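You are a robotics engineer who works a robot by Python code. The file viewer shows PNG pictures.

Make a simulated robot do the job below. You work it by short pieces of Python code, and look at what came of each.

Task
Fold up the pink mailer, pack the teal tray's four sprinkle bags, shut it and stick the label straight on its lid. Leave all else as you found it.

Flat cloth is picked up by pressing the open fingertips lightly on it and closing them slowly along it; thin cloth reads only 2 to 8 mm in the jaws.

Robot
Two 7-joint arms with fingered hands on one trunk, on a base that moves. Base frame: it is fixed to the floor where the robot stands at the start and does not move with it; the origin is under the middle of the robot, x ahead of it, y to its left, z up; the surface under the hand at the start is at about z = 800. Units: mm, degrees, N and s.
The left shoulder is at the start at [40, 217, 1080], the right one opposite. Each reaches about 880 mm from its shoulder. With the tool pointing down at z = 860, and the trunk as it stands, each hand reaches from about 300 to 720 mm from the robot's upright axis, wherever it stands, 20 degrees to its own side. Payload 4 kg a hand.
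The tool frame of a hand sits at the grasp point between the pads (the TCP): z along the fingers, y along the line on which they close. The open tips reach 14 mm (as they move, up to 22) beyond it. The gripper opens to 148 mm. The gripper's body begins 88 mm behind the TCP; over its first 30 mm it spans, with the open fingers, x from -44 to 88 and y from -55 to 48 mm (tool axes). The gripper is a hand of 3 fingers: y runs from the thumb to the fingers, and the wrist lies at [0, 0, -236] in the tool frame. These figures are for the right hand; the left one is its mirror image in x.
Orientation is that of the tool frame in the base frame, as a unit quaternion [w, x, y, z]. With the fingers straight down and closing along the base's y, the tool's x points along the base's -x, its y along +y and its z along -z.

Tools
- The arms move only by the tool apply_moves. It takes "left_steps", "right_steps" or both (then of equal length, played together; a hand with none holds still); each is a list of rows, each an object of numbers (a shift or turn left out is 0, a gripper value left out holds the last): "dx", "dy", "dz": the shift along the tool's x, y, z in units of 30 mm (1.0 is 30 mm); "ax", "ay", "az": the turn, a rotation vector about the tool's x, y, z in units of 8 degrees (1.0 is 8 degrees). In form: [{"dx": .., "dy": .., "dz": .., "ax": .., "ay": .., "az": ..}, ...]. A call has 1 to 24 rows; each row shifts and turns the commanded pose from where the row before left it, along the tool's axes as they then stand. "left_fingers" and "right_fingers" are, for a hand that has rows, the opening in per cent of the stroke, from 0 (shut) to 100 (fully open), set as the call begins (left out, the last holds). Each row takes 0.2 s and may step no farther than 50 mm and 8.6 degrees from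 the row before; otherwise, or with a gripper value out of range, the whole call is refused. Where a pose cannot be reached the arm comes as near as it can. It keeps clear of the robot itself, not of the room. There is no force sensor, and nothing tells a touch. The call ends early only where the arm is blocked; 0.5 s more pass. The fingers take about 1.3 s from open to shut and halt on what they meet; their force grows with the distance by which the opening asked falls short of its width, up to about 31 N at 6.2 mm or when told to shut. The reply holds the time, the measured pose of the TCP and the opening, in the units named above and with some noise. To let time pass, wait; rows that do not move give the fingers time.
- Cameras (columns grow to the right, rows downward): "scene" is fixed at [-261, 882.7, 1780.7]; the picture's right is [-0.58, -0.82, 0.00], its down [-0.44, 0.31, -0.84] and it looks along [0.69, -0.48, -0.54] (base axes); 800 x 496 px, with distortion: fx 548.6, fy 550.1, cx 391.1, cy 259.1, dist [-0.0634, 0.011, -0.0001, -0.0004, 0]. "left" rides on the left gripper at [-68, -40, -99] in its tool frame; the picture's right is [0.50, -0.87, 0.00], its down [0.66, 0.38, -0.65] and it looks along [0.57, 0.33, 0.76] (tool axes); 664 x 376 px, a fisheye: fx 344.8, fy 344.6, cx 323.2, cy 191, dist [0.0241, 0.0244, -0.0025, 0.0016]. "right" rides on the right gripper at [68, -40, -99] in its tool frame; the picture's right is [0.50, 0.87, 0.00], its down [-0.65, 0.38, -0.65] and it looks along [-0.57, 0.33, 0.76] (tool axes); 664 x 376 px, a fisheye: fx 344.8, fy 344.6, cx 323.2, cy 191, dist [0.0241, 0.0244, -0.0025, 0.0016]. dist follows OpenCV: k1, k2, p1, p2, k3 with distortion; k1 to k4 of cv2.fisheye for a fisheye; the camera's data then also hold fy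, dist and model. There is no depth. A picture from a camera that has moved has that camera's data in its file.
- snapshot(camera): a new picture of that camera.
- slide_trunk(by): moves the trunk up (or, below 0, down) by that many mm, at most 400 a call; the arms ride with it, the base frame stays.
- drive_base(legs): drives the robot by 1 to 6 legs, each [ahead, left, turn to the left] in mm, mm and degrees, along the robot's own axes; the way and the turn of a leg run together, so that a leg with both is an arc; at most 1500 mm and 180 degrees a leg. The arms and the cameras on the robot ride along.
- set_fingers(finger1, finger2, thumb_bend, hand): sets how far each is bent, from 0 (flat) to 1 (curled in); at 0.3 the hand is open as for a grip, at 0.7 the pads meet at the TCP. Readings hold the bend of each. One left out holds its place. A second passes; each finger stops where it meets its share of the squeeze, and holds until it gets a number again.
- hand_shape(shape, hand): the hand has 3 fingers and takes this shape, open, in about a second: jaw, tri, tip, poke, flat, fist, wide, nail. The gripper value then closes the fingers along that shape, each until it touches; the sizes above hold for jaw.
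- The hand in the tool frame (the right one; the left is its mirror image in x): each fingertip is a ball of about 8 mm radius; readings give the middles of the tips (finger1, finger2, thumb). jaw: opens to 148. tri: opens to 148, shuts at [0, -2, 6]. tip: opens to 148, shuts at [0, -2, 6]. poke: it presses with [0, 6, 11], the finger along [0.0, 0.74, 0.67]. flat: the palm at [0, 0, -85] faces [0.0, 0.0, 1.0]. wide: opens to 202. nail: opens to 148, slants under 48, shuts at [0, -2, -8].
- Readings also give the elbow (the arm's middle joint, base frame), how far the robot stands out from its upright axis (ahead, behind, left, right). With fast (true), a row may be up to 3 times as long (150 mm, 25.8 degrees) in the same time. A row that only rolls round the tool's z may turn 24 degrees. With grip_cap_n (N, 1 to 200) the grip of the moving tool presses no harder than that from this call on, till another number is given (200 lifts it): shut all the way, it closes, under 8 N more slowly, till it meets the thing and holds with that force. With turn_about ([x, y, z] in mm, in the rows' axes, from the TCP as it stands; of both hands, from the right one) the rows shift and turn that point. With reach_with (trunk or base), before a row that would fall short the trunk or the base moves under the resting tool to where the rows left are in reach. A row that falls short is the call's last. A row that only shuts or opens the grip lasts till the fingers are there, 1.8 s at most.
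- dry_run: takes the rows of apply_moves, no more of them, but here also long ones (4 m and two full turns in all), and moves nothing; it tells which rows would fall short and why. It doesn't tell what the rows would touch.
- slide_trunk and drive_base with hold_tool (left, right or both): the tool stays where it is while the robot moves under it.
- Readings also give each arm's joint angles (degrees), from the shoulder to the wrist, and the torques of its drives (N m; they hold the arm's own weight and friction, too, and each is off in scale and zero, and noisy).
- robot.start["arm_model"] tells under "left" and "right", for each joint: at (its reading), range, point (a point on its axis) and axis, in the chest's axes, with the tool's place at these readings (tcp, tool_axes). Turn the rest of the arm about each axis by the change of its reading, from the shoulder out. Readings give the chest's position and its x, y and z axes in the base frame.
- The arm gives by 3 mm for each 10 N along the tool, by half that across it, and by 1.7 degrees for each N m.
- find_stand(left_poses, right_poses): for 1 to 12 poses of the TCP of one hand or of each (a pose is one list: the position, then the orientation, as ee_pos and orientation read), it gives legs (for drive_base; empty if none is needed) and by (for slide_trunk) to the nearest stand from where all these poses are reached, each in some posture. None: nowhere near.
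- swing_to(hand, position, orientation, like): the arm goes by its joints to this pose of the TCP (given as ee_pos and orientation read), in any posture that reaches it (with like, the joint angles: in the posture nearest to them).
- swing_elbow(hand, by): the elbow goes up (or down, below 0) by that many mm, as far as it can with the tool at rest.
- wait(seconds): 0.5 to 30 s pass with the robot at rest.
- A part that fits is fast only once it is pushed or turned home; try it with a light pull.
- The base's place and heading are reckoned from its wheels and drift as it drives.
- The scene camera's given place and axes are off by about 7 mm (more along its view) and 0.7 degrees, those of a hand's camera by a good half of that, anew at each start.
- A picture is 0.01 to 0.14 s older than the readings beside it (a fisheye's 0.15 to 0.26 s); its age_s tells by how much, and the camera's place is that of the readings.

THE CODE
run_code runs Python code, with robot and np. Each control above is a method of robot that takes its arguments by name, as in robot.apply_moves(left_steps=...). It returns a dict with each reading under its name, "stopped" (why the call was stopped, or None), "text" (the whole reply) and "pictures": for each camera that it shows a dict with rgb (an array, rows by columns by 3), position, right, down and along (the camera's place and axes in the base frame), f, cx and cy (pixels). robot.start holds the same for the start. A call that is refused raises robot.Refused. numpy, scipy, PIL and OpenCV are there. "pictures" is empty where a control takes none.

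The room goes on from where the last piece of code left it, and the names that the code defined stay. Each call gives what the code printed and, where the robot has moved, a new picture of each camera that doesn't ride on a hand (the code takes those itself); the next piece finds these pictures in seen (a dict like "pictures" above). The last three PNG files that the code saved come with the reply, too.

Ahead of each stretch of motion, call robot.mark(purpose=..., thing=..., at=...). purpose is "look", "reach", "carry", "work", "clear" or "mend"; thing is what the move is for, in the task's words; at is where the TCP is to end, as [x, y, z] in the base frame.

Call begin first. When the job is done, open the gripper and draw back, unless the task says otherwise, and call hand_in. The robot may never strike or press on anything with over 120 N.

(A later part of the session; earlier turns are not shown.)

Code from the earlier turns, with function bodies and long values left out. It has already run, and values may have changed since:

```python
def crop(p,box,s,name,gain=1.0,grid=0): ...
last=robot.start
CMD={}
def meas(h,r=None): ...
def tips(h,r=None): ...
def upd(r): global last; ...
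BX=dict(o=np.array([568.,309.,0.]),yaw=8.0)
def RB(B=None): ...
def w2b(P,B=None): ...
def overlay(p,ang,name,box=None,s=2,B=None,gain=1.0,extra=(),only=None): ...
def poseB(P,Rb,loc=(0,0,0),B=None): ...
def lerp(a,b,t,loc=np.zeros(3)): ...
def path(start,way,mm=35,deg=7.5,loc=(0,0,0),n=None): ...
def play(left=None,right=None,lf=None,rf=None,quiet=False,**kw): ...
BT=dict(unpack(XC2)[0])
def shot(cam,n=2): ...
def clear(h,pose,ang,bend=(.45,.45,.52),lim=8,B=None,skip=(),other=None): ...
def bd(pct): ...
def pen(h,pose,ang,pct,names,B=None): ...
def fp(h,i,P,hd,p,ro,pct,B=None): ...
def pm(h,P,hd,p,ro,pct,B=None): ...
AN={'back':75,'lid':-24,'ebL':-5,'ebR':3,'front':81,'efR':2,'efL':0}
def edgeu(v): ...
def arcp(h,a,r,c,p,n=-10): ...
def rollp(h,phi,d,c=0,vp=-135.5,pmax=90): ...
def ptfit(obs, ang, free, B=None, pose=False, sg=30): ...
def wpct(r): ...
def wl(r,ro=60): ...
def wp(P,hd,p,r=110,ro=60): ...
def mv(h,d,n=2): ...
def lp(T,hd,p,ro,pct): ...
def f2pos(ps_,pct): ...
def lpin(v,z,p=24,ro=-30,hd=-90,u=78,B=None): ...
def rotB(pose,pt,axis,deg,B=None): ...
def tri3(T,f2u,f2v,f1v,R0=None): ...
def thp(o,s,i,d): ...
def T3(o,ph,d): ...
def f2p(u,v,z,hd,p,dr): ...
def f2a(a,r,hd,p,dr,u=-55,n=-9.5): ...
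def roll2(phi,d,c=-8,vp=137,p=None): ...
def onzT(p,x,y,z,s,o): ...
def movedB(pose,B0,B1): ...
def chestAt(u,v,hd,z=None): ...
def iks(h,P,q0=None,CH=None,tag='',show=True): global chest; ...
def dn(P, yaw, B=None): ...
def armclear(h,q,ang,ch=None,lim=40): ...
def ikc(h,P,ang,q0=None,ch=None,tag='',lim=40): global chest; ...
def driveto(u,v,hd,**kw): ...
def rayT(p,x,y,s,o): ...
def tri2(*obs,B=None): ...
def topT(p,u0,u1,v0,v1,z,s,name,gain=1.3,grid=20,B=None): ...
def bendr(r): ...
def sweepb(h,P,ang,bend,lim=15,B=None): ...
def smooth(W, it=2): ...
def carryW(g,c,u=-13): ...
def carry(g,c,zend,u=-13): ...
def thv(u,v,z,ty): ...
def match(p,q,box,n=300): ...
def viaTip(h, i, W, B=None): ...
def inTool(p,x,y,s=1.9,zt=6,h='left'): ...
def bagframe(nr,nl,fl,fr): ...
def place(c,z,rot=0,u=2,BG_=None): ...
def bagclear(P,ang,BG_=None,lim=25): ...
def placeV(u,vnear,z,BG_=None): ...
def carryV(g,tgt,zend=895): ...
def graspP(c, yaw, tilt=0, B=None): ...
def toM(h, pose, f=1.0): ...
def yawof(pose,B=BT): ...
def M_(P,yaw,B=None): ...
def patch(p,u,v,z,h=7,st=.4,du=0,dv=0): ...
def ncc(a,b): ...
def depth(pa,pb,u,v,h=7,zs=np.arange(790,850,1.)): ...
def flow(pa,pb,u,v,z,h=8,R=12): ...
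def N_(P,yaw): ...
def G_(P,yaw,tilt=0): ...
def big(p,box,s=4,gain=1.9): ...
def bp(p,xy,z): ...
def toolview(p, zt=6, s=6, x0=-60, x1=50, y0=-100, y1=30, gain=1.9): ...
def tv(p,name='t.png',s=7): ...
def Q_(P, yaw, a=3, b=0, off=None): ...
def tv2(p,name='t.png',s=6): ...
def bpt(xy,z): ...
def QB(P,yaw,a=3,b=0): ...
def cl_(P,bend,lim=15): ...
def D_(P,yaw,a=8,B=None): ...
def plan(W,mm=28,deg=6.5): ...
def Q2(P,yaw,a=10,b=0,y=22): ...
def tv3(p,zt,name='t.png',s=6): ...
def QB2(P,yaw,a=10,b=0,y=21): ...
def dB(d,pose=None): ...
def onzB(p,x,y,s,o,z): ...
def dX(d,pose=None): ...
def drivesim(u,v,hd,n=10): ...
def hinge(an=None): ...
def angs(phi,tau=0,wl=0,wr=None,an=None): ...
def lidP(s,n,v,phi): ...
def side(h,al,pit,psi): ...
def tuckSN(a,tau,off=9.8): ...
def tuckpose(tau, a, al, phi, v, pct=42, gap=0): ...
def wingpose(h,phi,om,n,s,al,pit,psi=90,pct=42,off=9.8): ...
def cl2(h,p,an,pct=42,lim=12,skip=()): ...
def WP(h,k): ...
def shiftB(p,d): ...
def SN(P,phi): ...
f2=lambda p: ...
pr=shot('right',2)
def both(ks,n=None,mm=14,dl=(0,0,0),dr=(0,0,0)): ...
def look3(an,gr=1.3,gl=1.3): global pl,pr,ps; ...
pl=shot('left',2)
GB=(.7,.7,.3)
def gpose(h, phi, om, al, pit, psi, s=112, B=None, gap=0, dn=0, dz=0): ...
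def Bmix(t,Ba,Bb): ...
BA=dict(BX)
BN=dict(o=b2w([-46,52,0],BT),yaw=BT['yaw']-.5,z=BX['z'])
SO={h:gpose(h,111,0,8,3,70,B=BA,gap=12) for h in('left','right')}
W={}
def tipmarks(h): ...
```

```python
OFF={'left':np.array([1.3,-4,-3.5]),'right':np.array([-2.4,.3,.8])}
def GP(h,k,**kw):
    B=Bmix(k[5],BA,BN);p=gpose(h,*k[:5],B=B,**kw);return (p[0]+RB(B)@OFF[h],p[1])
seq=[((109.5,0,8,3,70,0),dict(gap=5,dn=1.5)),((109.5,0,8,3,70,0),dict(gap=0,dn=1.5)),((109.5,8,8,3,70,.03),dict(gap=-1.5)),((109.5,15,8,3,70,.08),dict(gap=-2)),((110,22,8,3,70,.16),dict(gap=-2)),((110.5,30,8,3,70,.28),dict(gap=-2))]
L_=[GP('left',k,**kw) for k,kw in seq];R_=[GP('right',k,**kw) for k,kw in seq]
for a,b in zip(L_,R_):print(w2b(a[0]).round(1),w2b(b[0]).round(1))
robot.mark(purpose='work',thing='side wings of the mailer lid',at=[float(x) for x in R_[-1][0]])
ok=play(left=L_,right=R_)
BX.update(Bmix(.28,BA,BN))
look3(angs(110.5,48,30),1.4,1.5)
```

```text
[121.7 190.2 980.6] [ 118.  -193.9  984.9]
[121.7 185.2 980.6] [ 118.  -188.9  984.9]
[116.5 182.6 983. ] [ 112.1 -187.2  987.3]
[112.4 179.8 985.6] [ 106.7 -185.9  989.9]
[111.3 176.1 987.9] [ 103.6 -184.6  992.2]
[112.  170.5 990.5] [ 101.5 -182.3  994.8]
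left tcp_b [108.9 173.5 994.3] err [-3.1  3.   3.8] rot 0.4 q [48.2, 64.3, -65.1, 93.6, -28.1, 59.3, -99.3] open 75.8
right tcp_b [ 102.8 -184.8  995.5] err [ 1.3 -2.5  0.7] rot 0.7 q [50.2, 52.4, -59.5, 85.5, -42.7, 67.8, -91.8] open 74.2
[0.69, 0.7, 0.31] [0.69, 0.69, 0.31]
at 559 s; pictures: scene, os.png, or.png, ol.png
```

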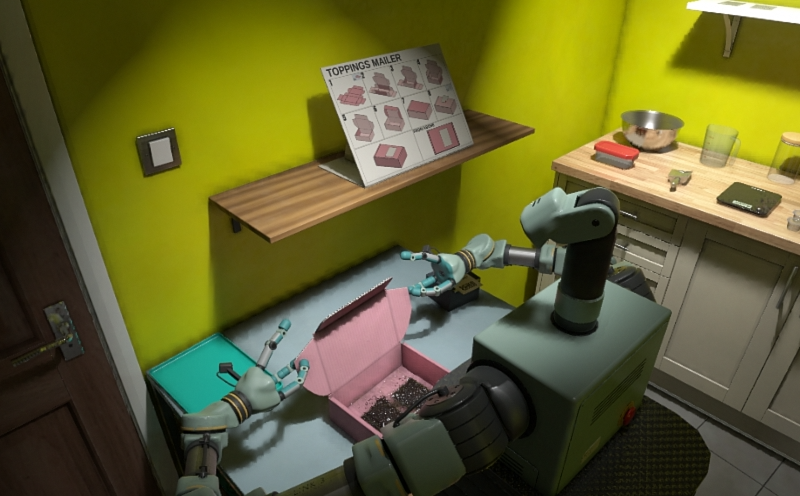

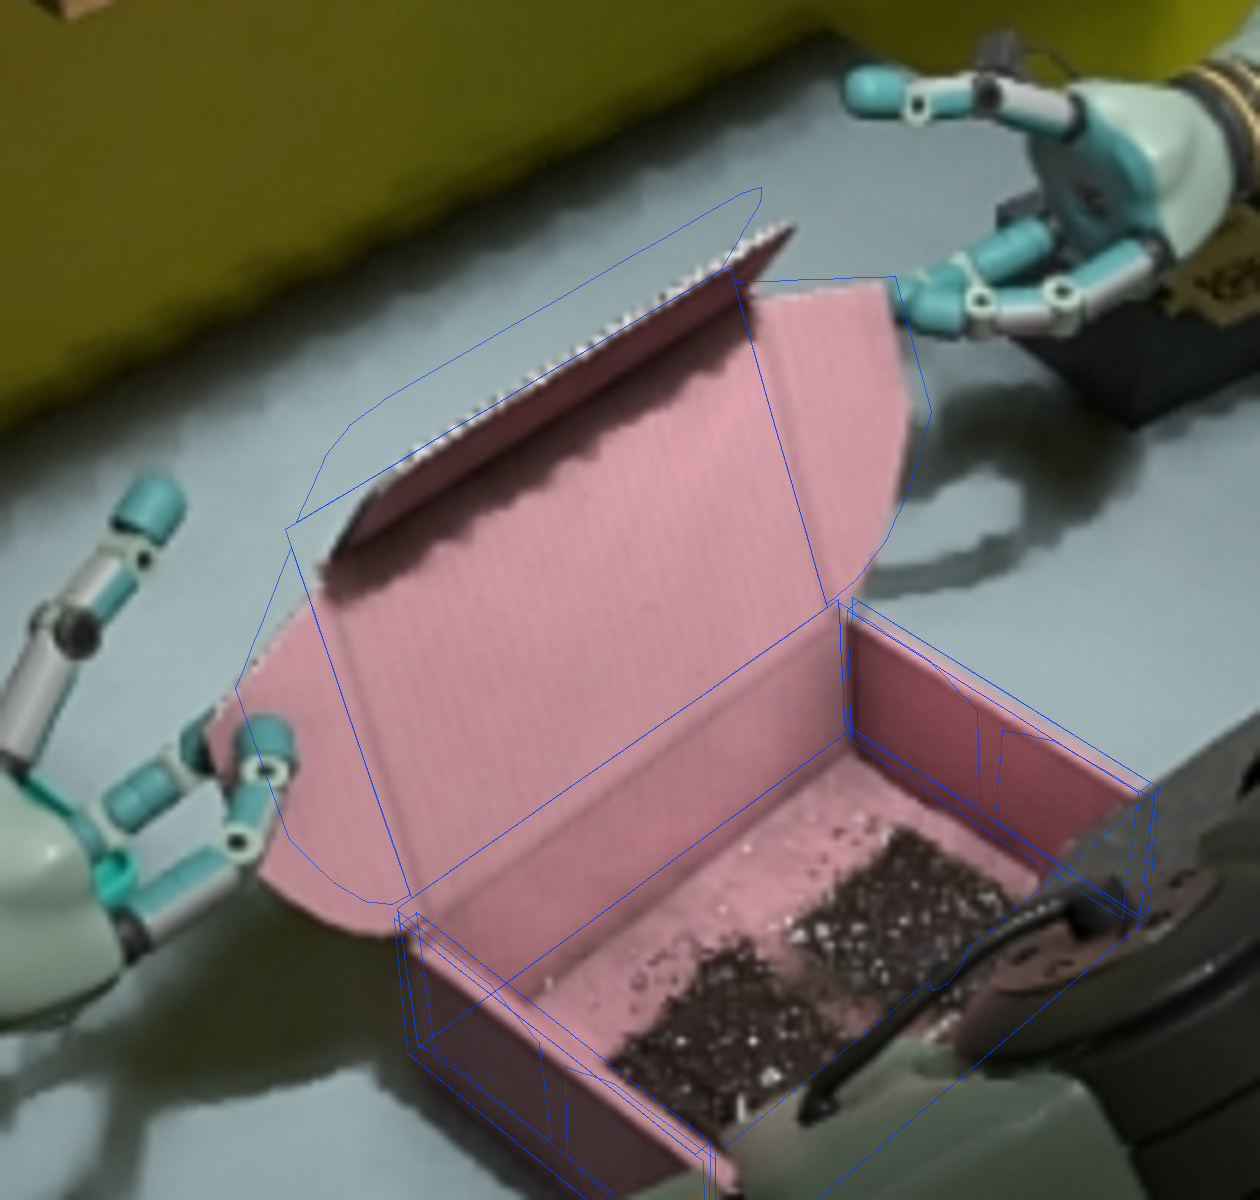

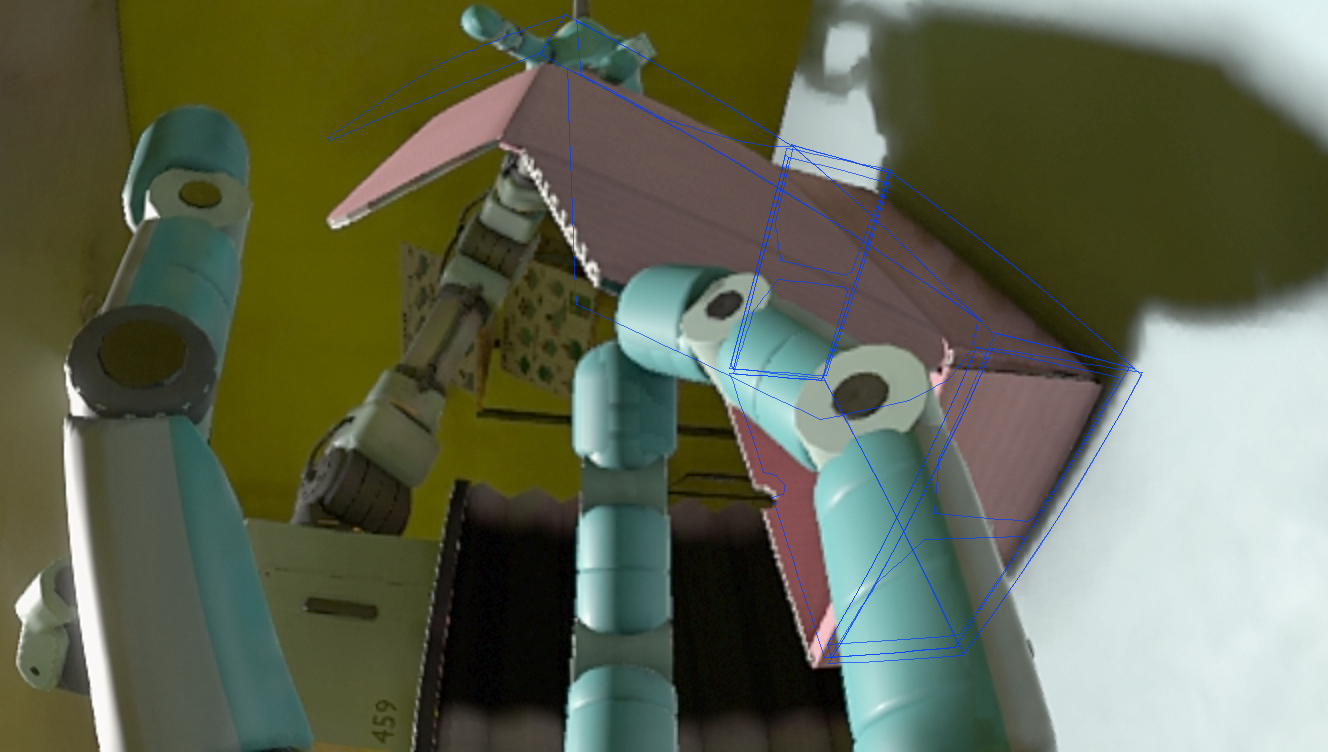

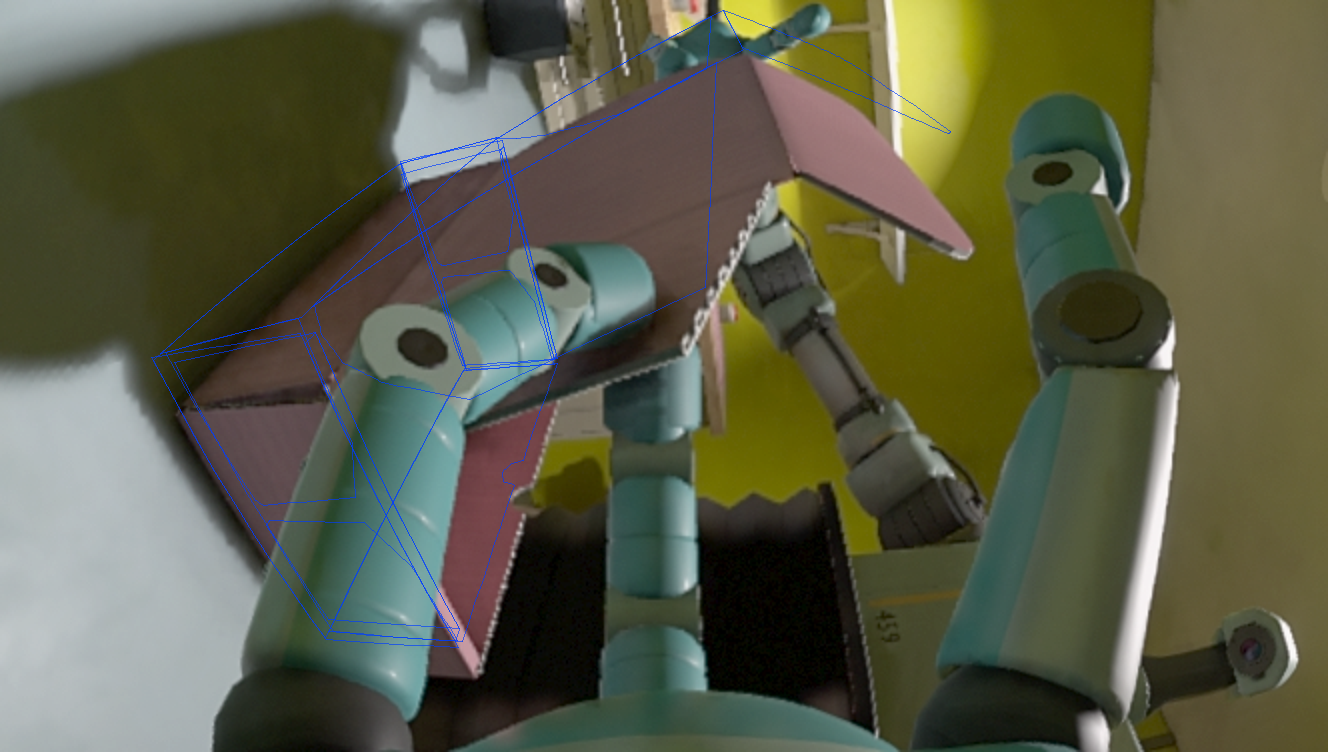

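```python
crop(pl,(60,0,520,376),3,'l.png',gain=1.6,grid=20)
crop(pr,(140,0,600,376),3,'r.png',gain=1.6,grid=20)
print(last['left_fingertips'],last['right_fingertips'],last['left_joint torques'],last['right_joint torques'])
```

```text
[[-7.4, 4.5, 6.6], [7.2, 5.2, 5.5], [0.2, -85.5, 5.9]] [[7.3, 3.9, 6.7], [-6.7, 4.4, 7.6], [-0.3, -85.9, 5.4]] [11.95, 7.18, 6.82, 1.79, 0.65, 0.5, -0.07] [16.37, 5.02, 5.47, 3.05, 1.15, 0.63, 0.0]
at 559 s; pictures: l.png, r.png
```

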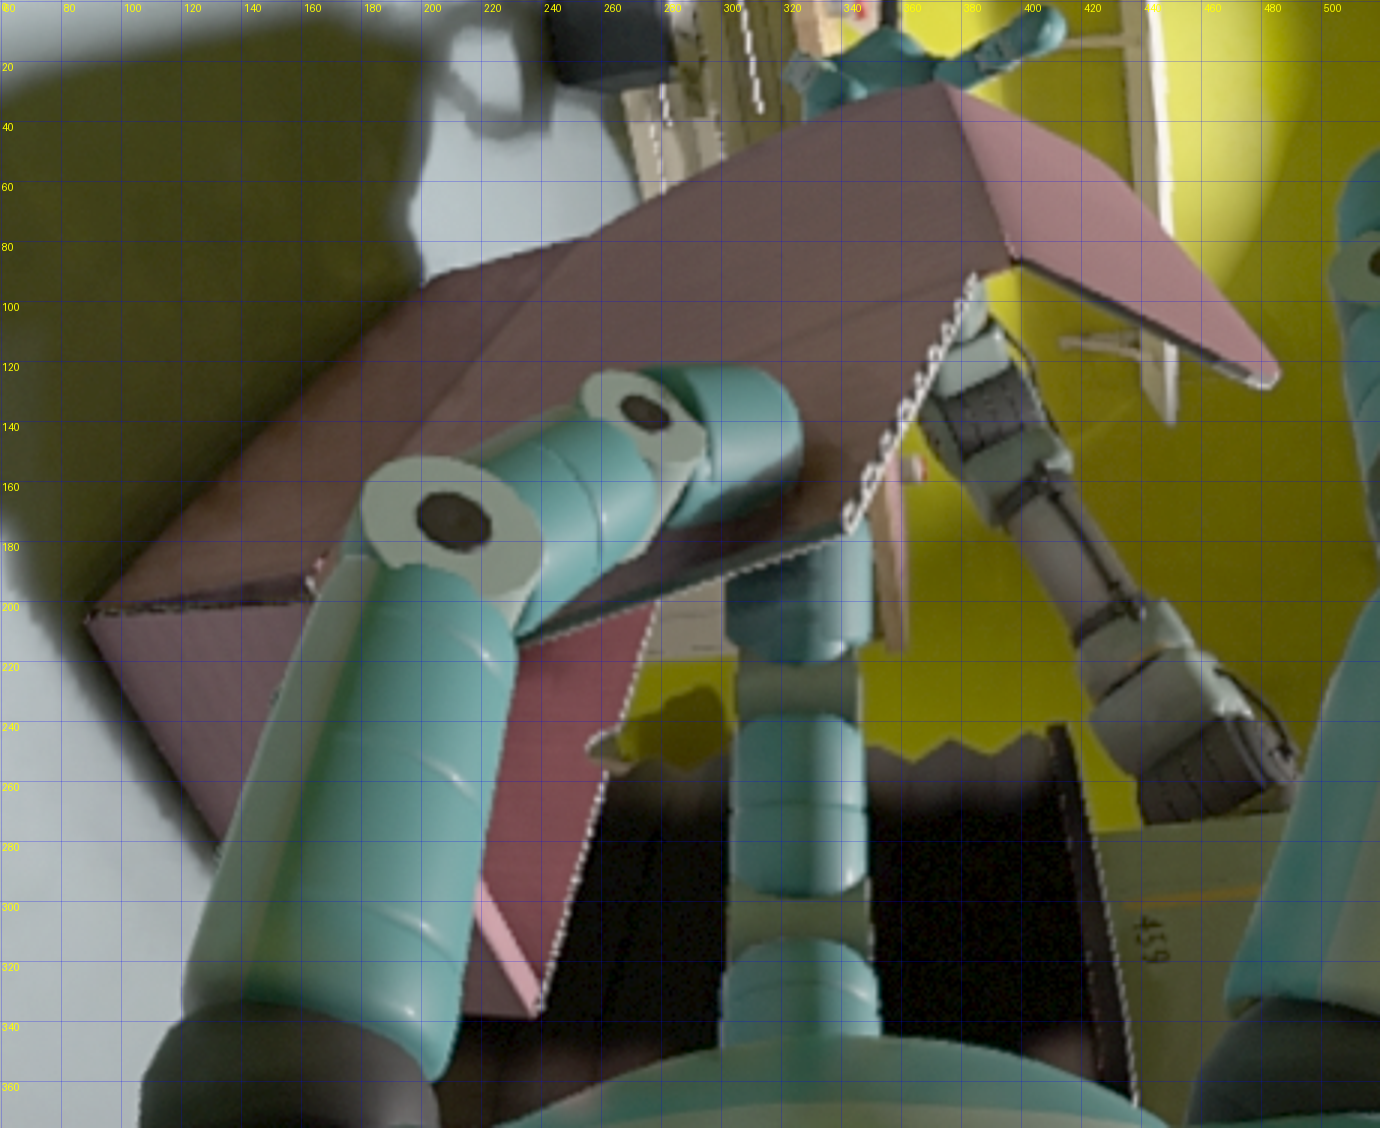

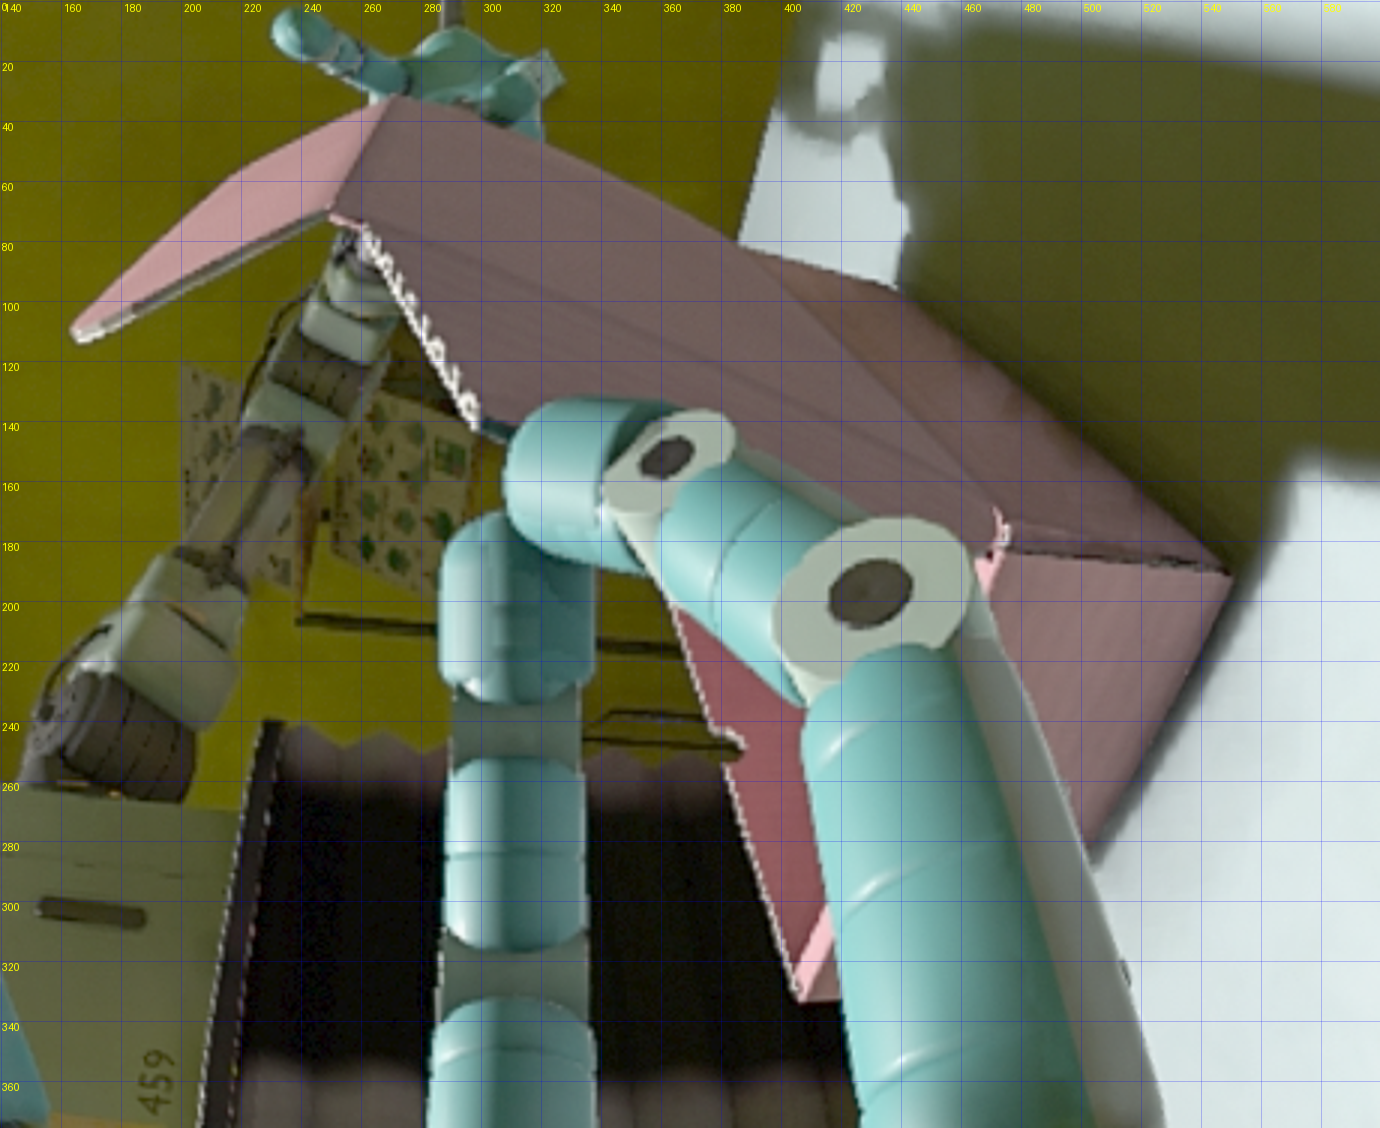

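```python
oL3=(60,0);oR3=(140,0)
obs=[(pl,'wL',(281,177),(847,530),3,oL3),(pl,'wL',(301,113),(974,274),3,oL3),(pl,'lid',(308.5,113),(1012,262),3,oL3),(pl,'back',(152.5,120),(312,584),3,oL3),(pl,'floor',(80,124.5),(85,620),3,oL3),(pl,'floor',(80,-124.5),(428,279),3,oL3),(pl,'front',(-143,0),(588,748),3,oL3),(pl,'front',(-153.5,120),(539,1008),3,oL3),(pl,'lid',(308.5,-113),(943,81),3,oL3),
(pr,'wR',(281,-177),(476,427),3,oR3),(pr,'back',(152.5,-120),(1004,536),3,oR3),(pr,'floor',(80,-124.5),(1232,573),3,oR3),(pr,'floor',(80,124.5),(896,288),3,oR3),(pr,'front',(-143,0),(743,746),3,oR3),(pr,'front',(-153.5,-120),(799,992),3,oR3),(pr,'lid',(308.5,-113),(331,214),3,oR3),(pr,'lid',(308.5,113),(394,97),3,oR3),(pr,'wR',(301,-113),(364,228),3,oR3)]
B2,A2=ptfit(obs,angs(106,48),['lid','wL','wR'],pose=True,B=BA)
print(180-A2['back']-A2['lid'],w2b(B2['o'],BT),B2['yaw']-BT['yaw'])
BX.update(B2);ph=180-A2['back']-A2['lid']
for h in('left','right'):print(h,[SN(t,ph).round(1) for t in w2b(tips(h))])
overlay(pr,A2,'or.png',(0,0,664,376),2,gain=1.3)
overlay(pl,A2,'ol.png',(0,0,664,376),2,gain=1.5)
```

```text
[-1.1  4.7  0.4] {'lid': -11.2, 'wL': 2.9, 'wR': 4.2} [[-6.3, 3.2], [-9.4, 3.8], [-8.2, 2.9], [-9.1, -5.0], [-7.5, 0.4], [-2.6, -1.3], [-2.3, -0.9], [-2.9, -0.4], [-5.2, 1.6], [6.3, 3.1], [8.1, -3.8], [6.2, 3.2], [-0.2, 0.9], [0.4, 0.9], [0.3, 1.4], [6.3, 2.4], [3.2, 2.0], [8.2, 2.6]]
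104.78134386144657 [-96.8  61.7   0. ] 3.8838503841357586
left [array([118.6,  -2.7, 162.4]), array([119.3,  11.9, 161.7]), array([208.9,  -3.8, 160.8])]
right [array([ 118.2,    5.9, -185. ]), array([ 119. ,   19.5, -181.6]), array([ 208.3,    5. , -185.2])]
at 559 s; pictures: or.png, ol.png
```

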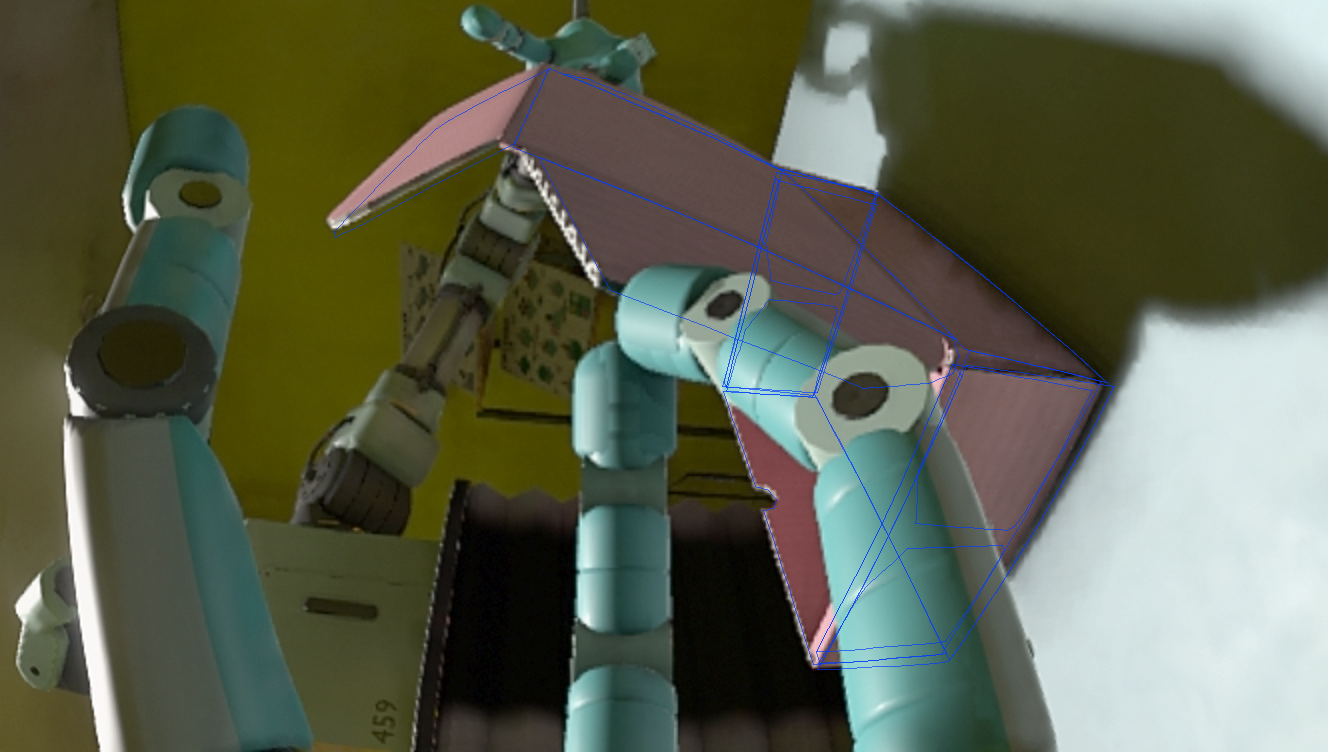

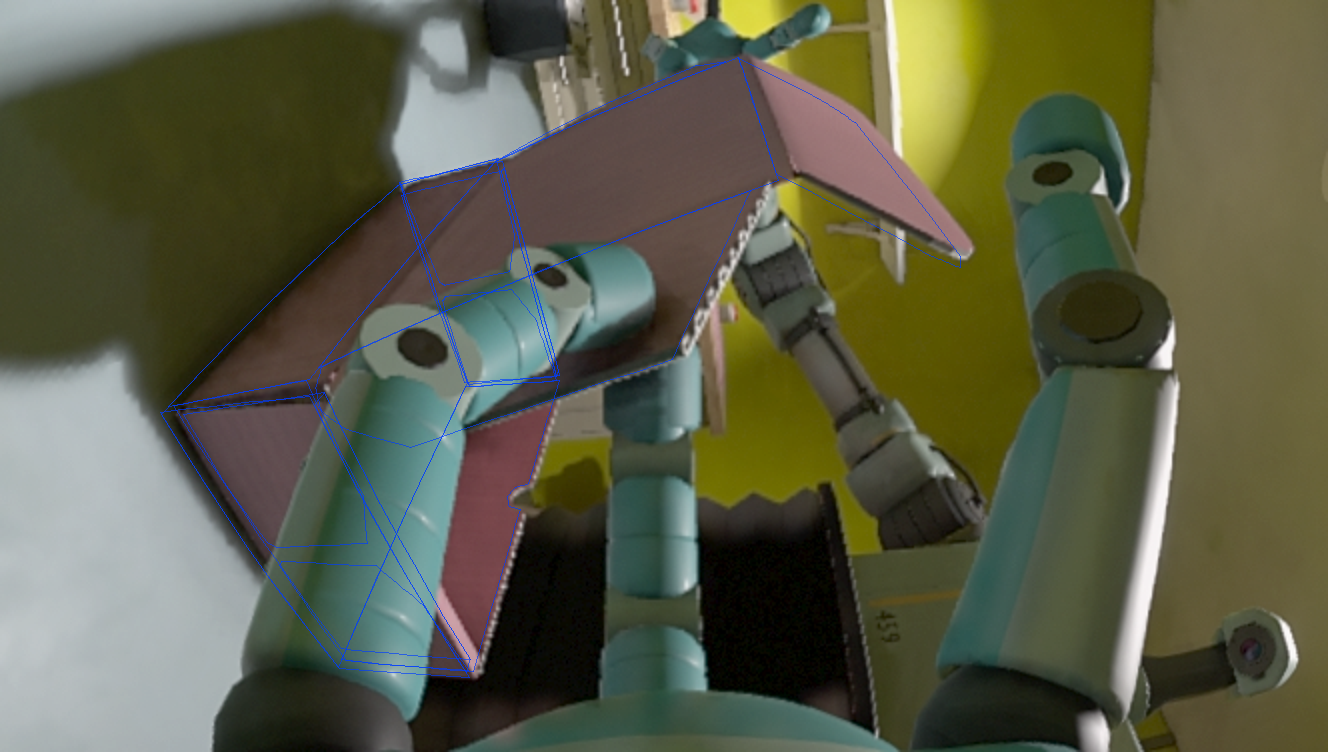

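```python
BA=dict(BX)
def gpose2(h,phi,om,al,pit,psi,s=112,B=None,gap=0,dn=0,dz=0):
    # groove centre (between the tips, at the tips' middles) against the wing's outer edge
    sg=1 if h=='left' else -1;o=np.radians(om);a=np.radians(al);be=om-al;hd=5.3;R_=8.5
    b0=np.degrees(np.arccos(hd/R_));dep=np.sqrt(R_**2-hd**2)
    E=np.array([113+64*np.cos(o),64*np.sin(o)]);out=np.array([np.cos(a),np.sin(a)]);rear=np.array([np.sin(a),-np.cos(a)])
    if be<=b0:C=E+dep*out
    else:
        nw=64-R_*np.radians(be-b0);C=np.array([113+nw*np.cos(o)+R_*np.sin(o),nw*np.sin(o)-R_*np.cos(o)])-hd*rear
    P=lidP(s,C[1]+dn,sg*(C[0]+gap),phi)+[0,0,dz]
    return poseB(P,side(h,al,pit,psi),GLOC[h],B)
GLOC={'right':np.array([0.3,4.2,6.5]),'left':np.array([1.7,1.,6])}
PSI={'left':40,'right':30}
SO={h:gpose2(h,110,0,8,3,PSI[h],B=BA,gap=9) for h in('left','right')}
cl=CMD['left'];cr=CMD['right']
l1=shiftB(cl,[0,2,-1]);l2=shiftB(cl,[2,18,-3]);l3=shiftB(cl,[4,36,-5]);print(w2b(cl[0]),w2b(l3[0]),w2b(SO['left'][0]),w2b(cr[0]),w2b(SO['right'][0]))
l3=(l3[0],lerp(cl,SO['left'],.25)[1])
for p in(cl,l2,l3):print(clear('left',p,angs(108,48),bd(35),lim=8))
r1=shiftB(cr,[0,-1,-1]);r2=shiftB(cr,[1,-6,-3]);r3=shiftB(lerp(cr,SO['right'],.2),[0,-9,0])
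L2=path(l3,[shiftB(SO['left'],[1.3,-2,-3.5])],n=4);R2=path(r3,[shiftB(SO['right'],[-2,.3,.8])],n=4)
for p in R2:print(clear('right',p,angs(110,48),GB,lim=10))
for p in L2:print(clear('left',p,angs(110,48),bd(20),lim=10))
ikc('left',[l3]+L2,AN);ikc('right',[r3]+R2,AN)
```

```text
[114.3 165.  990.5] [118.3 201.  985.5] [122.9 198.8 978.4] [ 101.1 -187.8  994.8] [ 124.5 -199.4  981.4]
{}
{}
{}
{}
{'f1T~wR': 9}
{'f1T~wR': 8}
{'f1T~wR': 8, 'f2T~wR': 8}
{}
{}
{}
{}
 left 5 worst 0.0 marg 58 q4 85..86 [ 48.  64. -67.  85. -27.  66. -76.] elb [-158.  520. 1074.] {}
 right 5 worst 0.0 marg 63 q4 74..81 [ 56.  48. -67.  74. -41.  77. -61.] elb [-179. -485. 1051.] {}
at 559 s; pictures: none, as the robot has not moved
```

```python
robot.mark(purpose='mend',thing='edges of the lid wings',at=[float(x) for x in SO['left'][0]])
ok=play(left=[l1,shiftB(cl,[1,7,-2]),l2,l3],right=[r1,shiftB(cr,[0,-3,-2]),r2,r3],lf=35)
if ok:ok=play(left=L2,right=R2,lf=0)
print(last['left_fingertips'],last['right_fingertips'],last['left_bend'],last['right_bend'])
look3(angs(110,48,0),1.4,1.5)
```

```text
left tcp_b [115.9 202.  989.6] err [-2.4  1.   4.1] rot 0.3 q [48.2, 66.0, -65.7, 88.7, -28.1, 66.6, -96.5] open 47.3
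right tcp_b [ 108.4 -200.   992.8] err [ 2.6 -1.   0.7] rot 0.3 q [51.6, 51.9, -61.1, 81.6, -42.3, 71.7, -87.0] open 75.3
left tcp_b [122.1 199.2 977.9] err [-2.2  2.4  3. ] rot 0.2 q [49.7, 65.2, -69.7, 87.7, -24.7, 64.8, -76.8] open 9.5
right tcp_b [ 125.  -199.4  982. ] err [ 2.5 -0.3 -0.2] rot 0.3 q [57.3, 49.4, -70.0, 74.5, -37.9, 75.5, -61.7] open 75.3
[[-13.1, 7.4, 6.2], [9.0, 4.9, 5.9], [0.5, -12.1, 6.6]] [[6.9, 5.4, 5.5], [-6.7, 4.4, 7.6], [-0.3, -85.9, 5.4]] [0.66, 0.69, 0.67] [0.69, 0.69, 0.31]
[0.66, 0.69, 0.67] [0.69, 0.69, 0.31]
at 562 s; pictures: scene, os.png, or.png, ol.png
```

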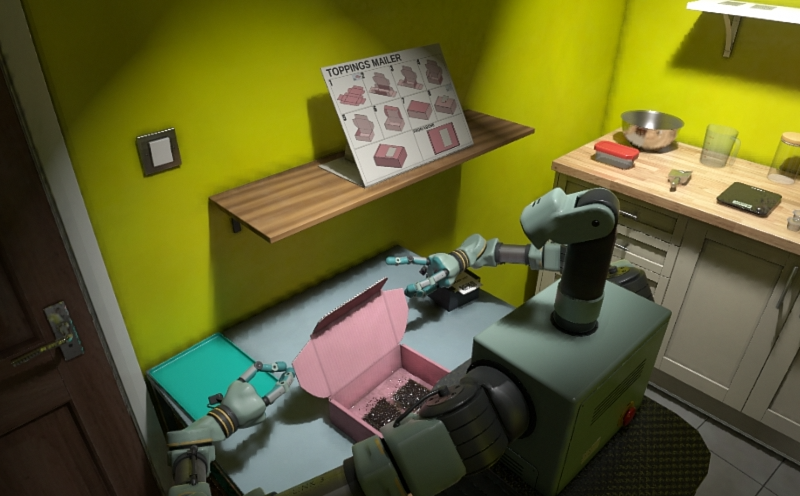

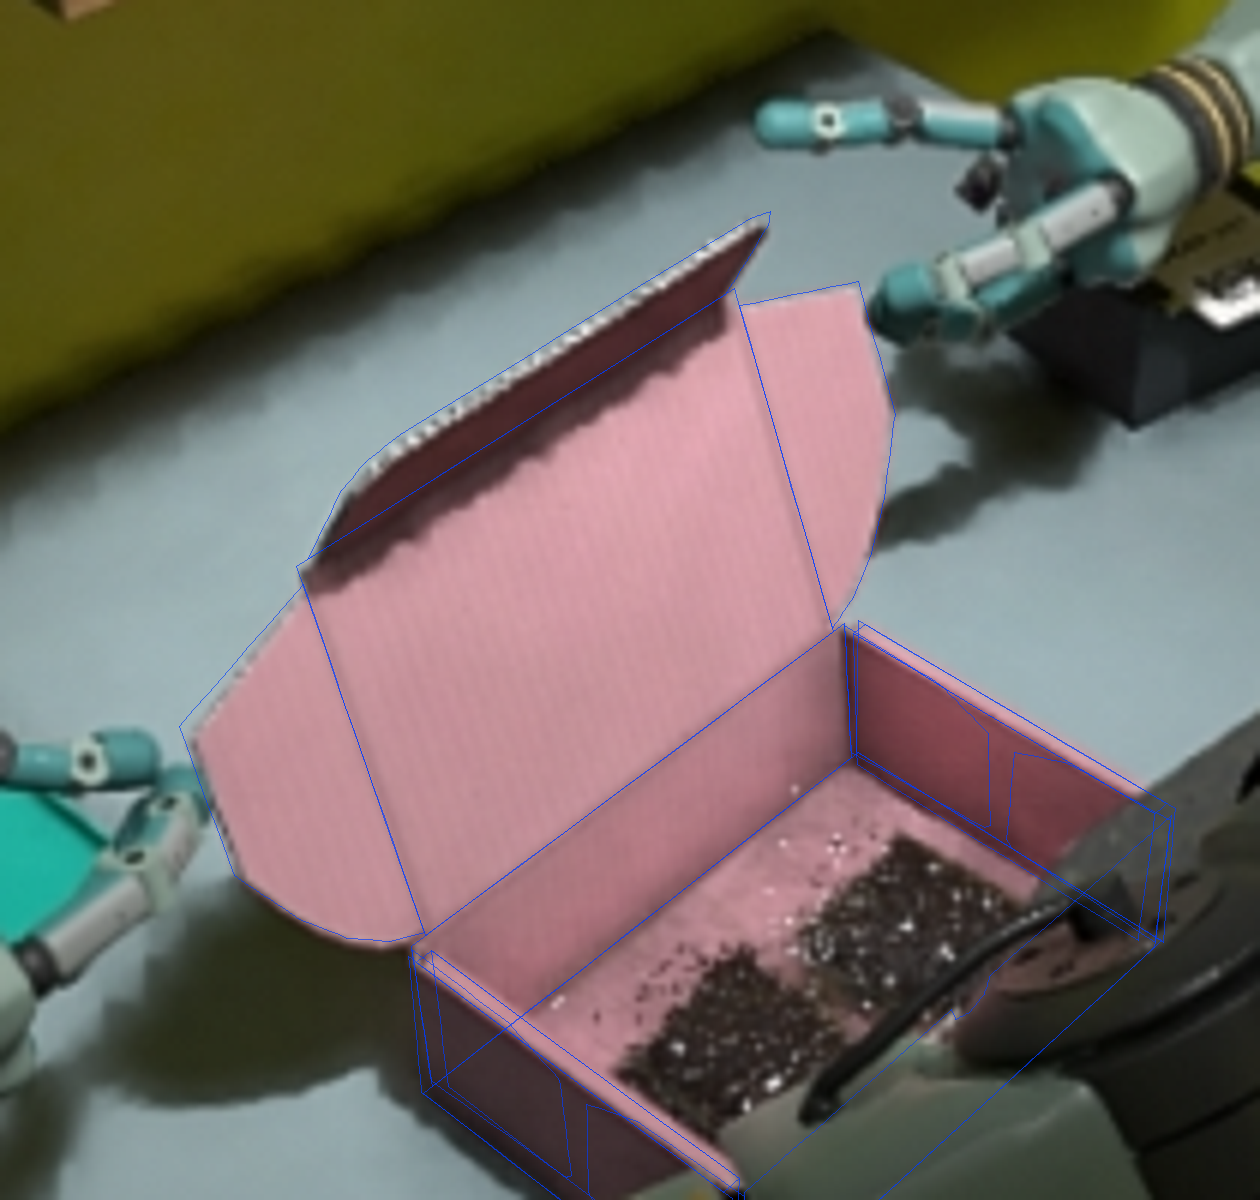

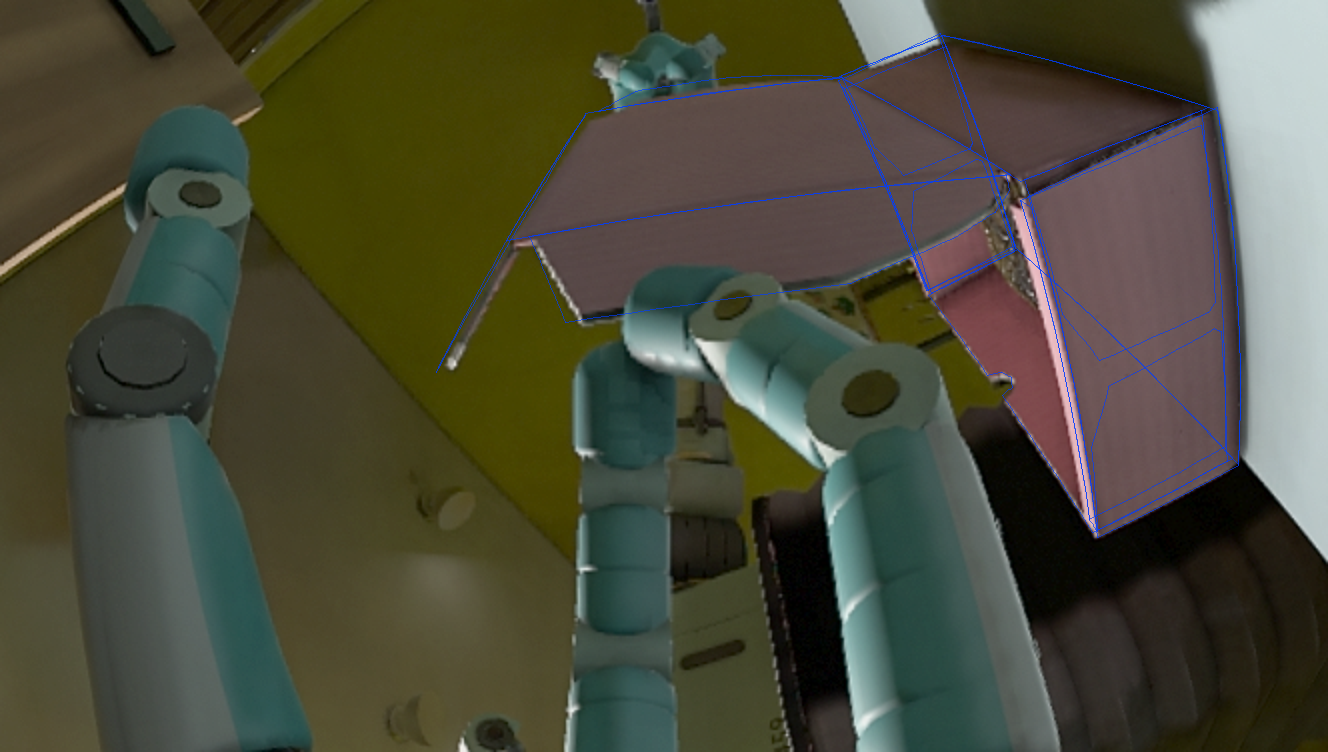

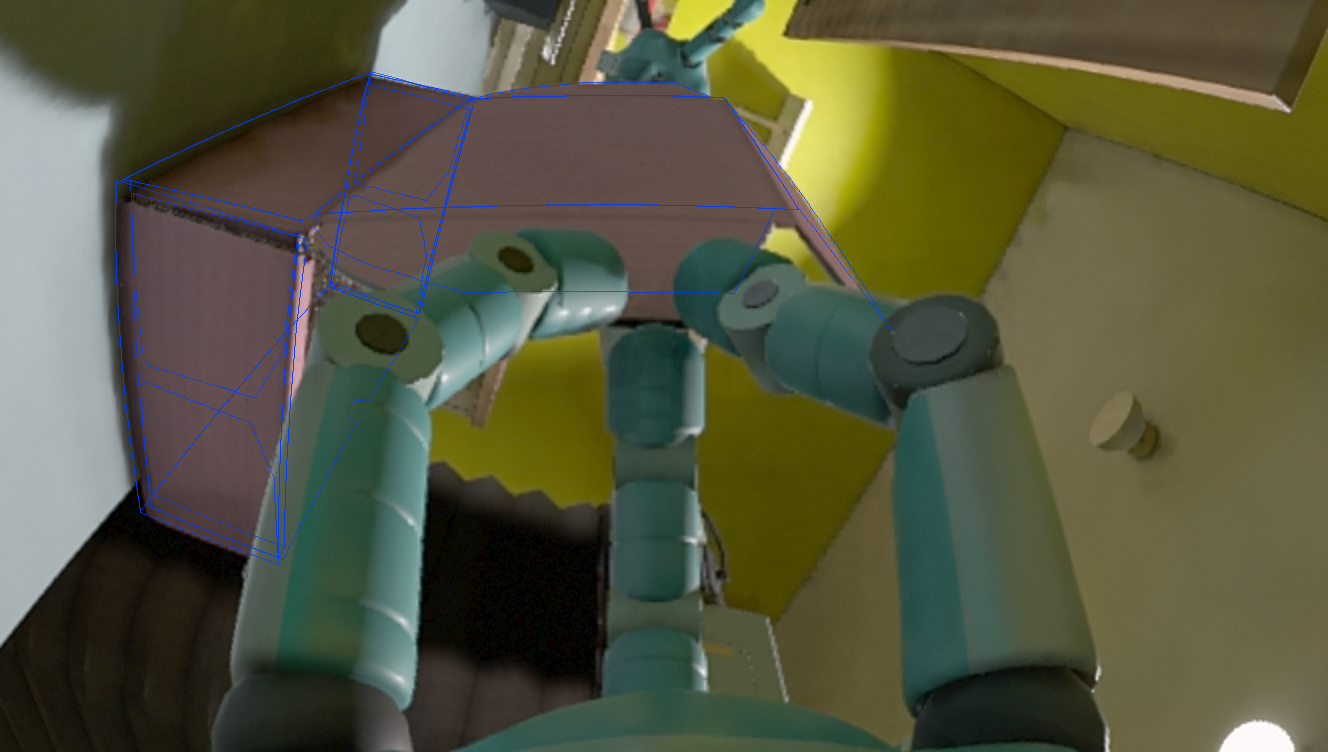

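```python
ps=shot('scene',2);pr=shot('right',2);pl=shot('left',2)
crop(pl,(40,20,460,300),3,'l.png',gain=1.6,grid=20)
crop(pr,(210,0,630,280),3,'r.png',gain=1.6,grid=20)
crop(ps,(270,260,480,460),6,'s.png',grid=10)
```

```text
at 562 s; pictures: l.png, r.png, s.png
```

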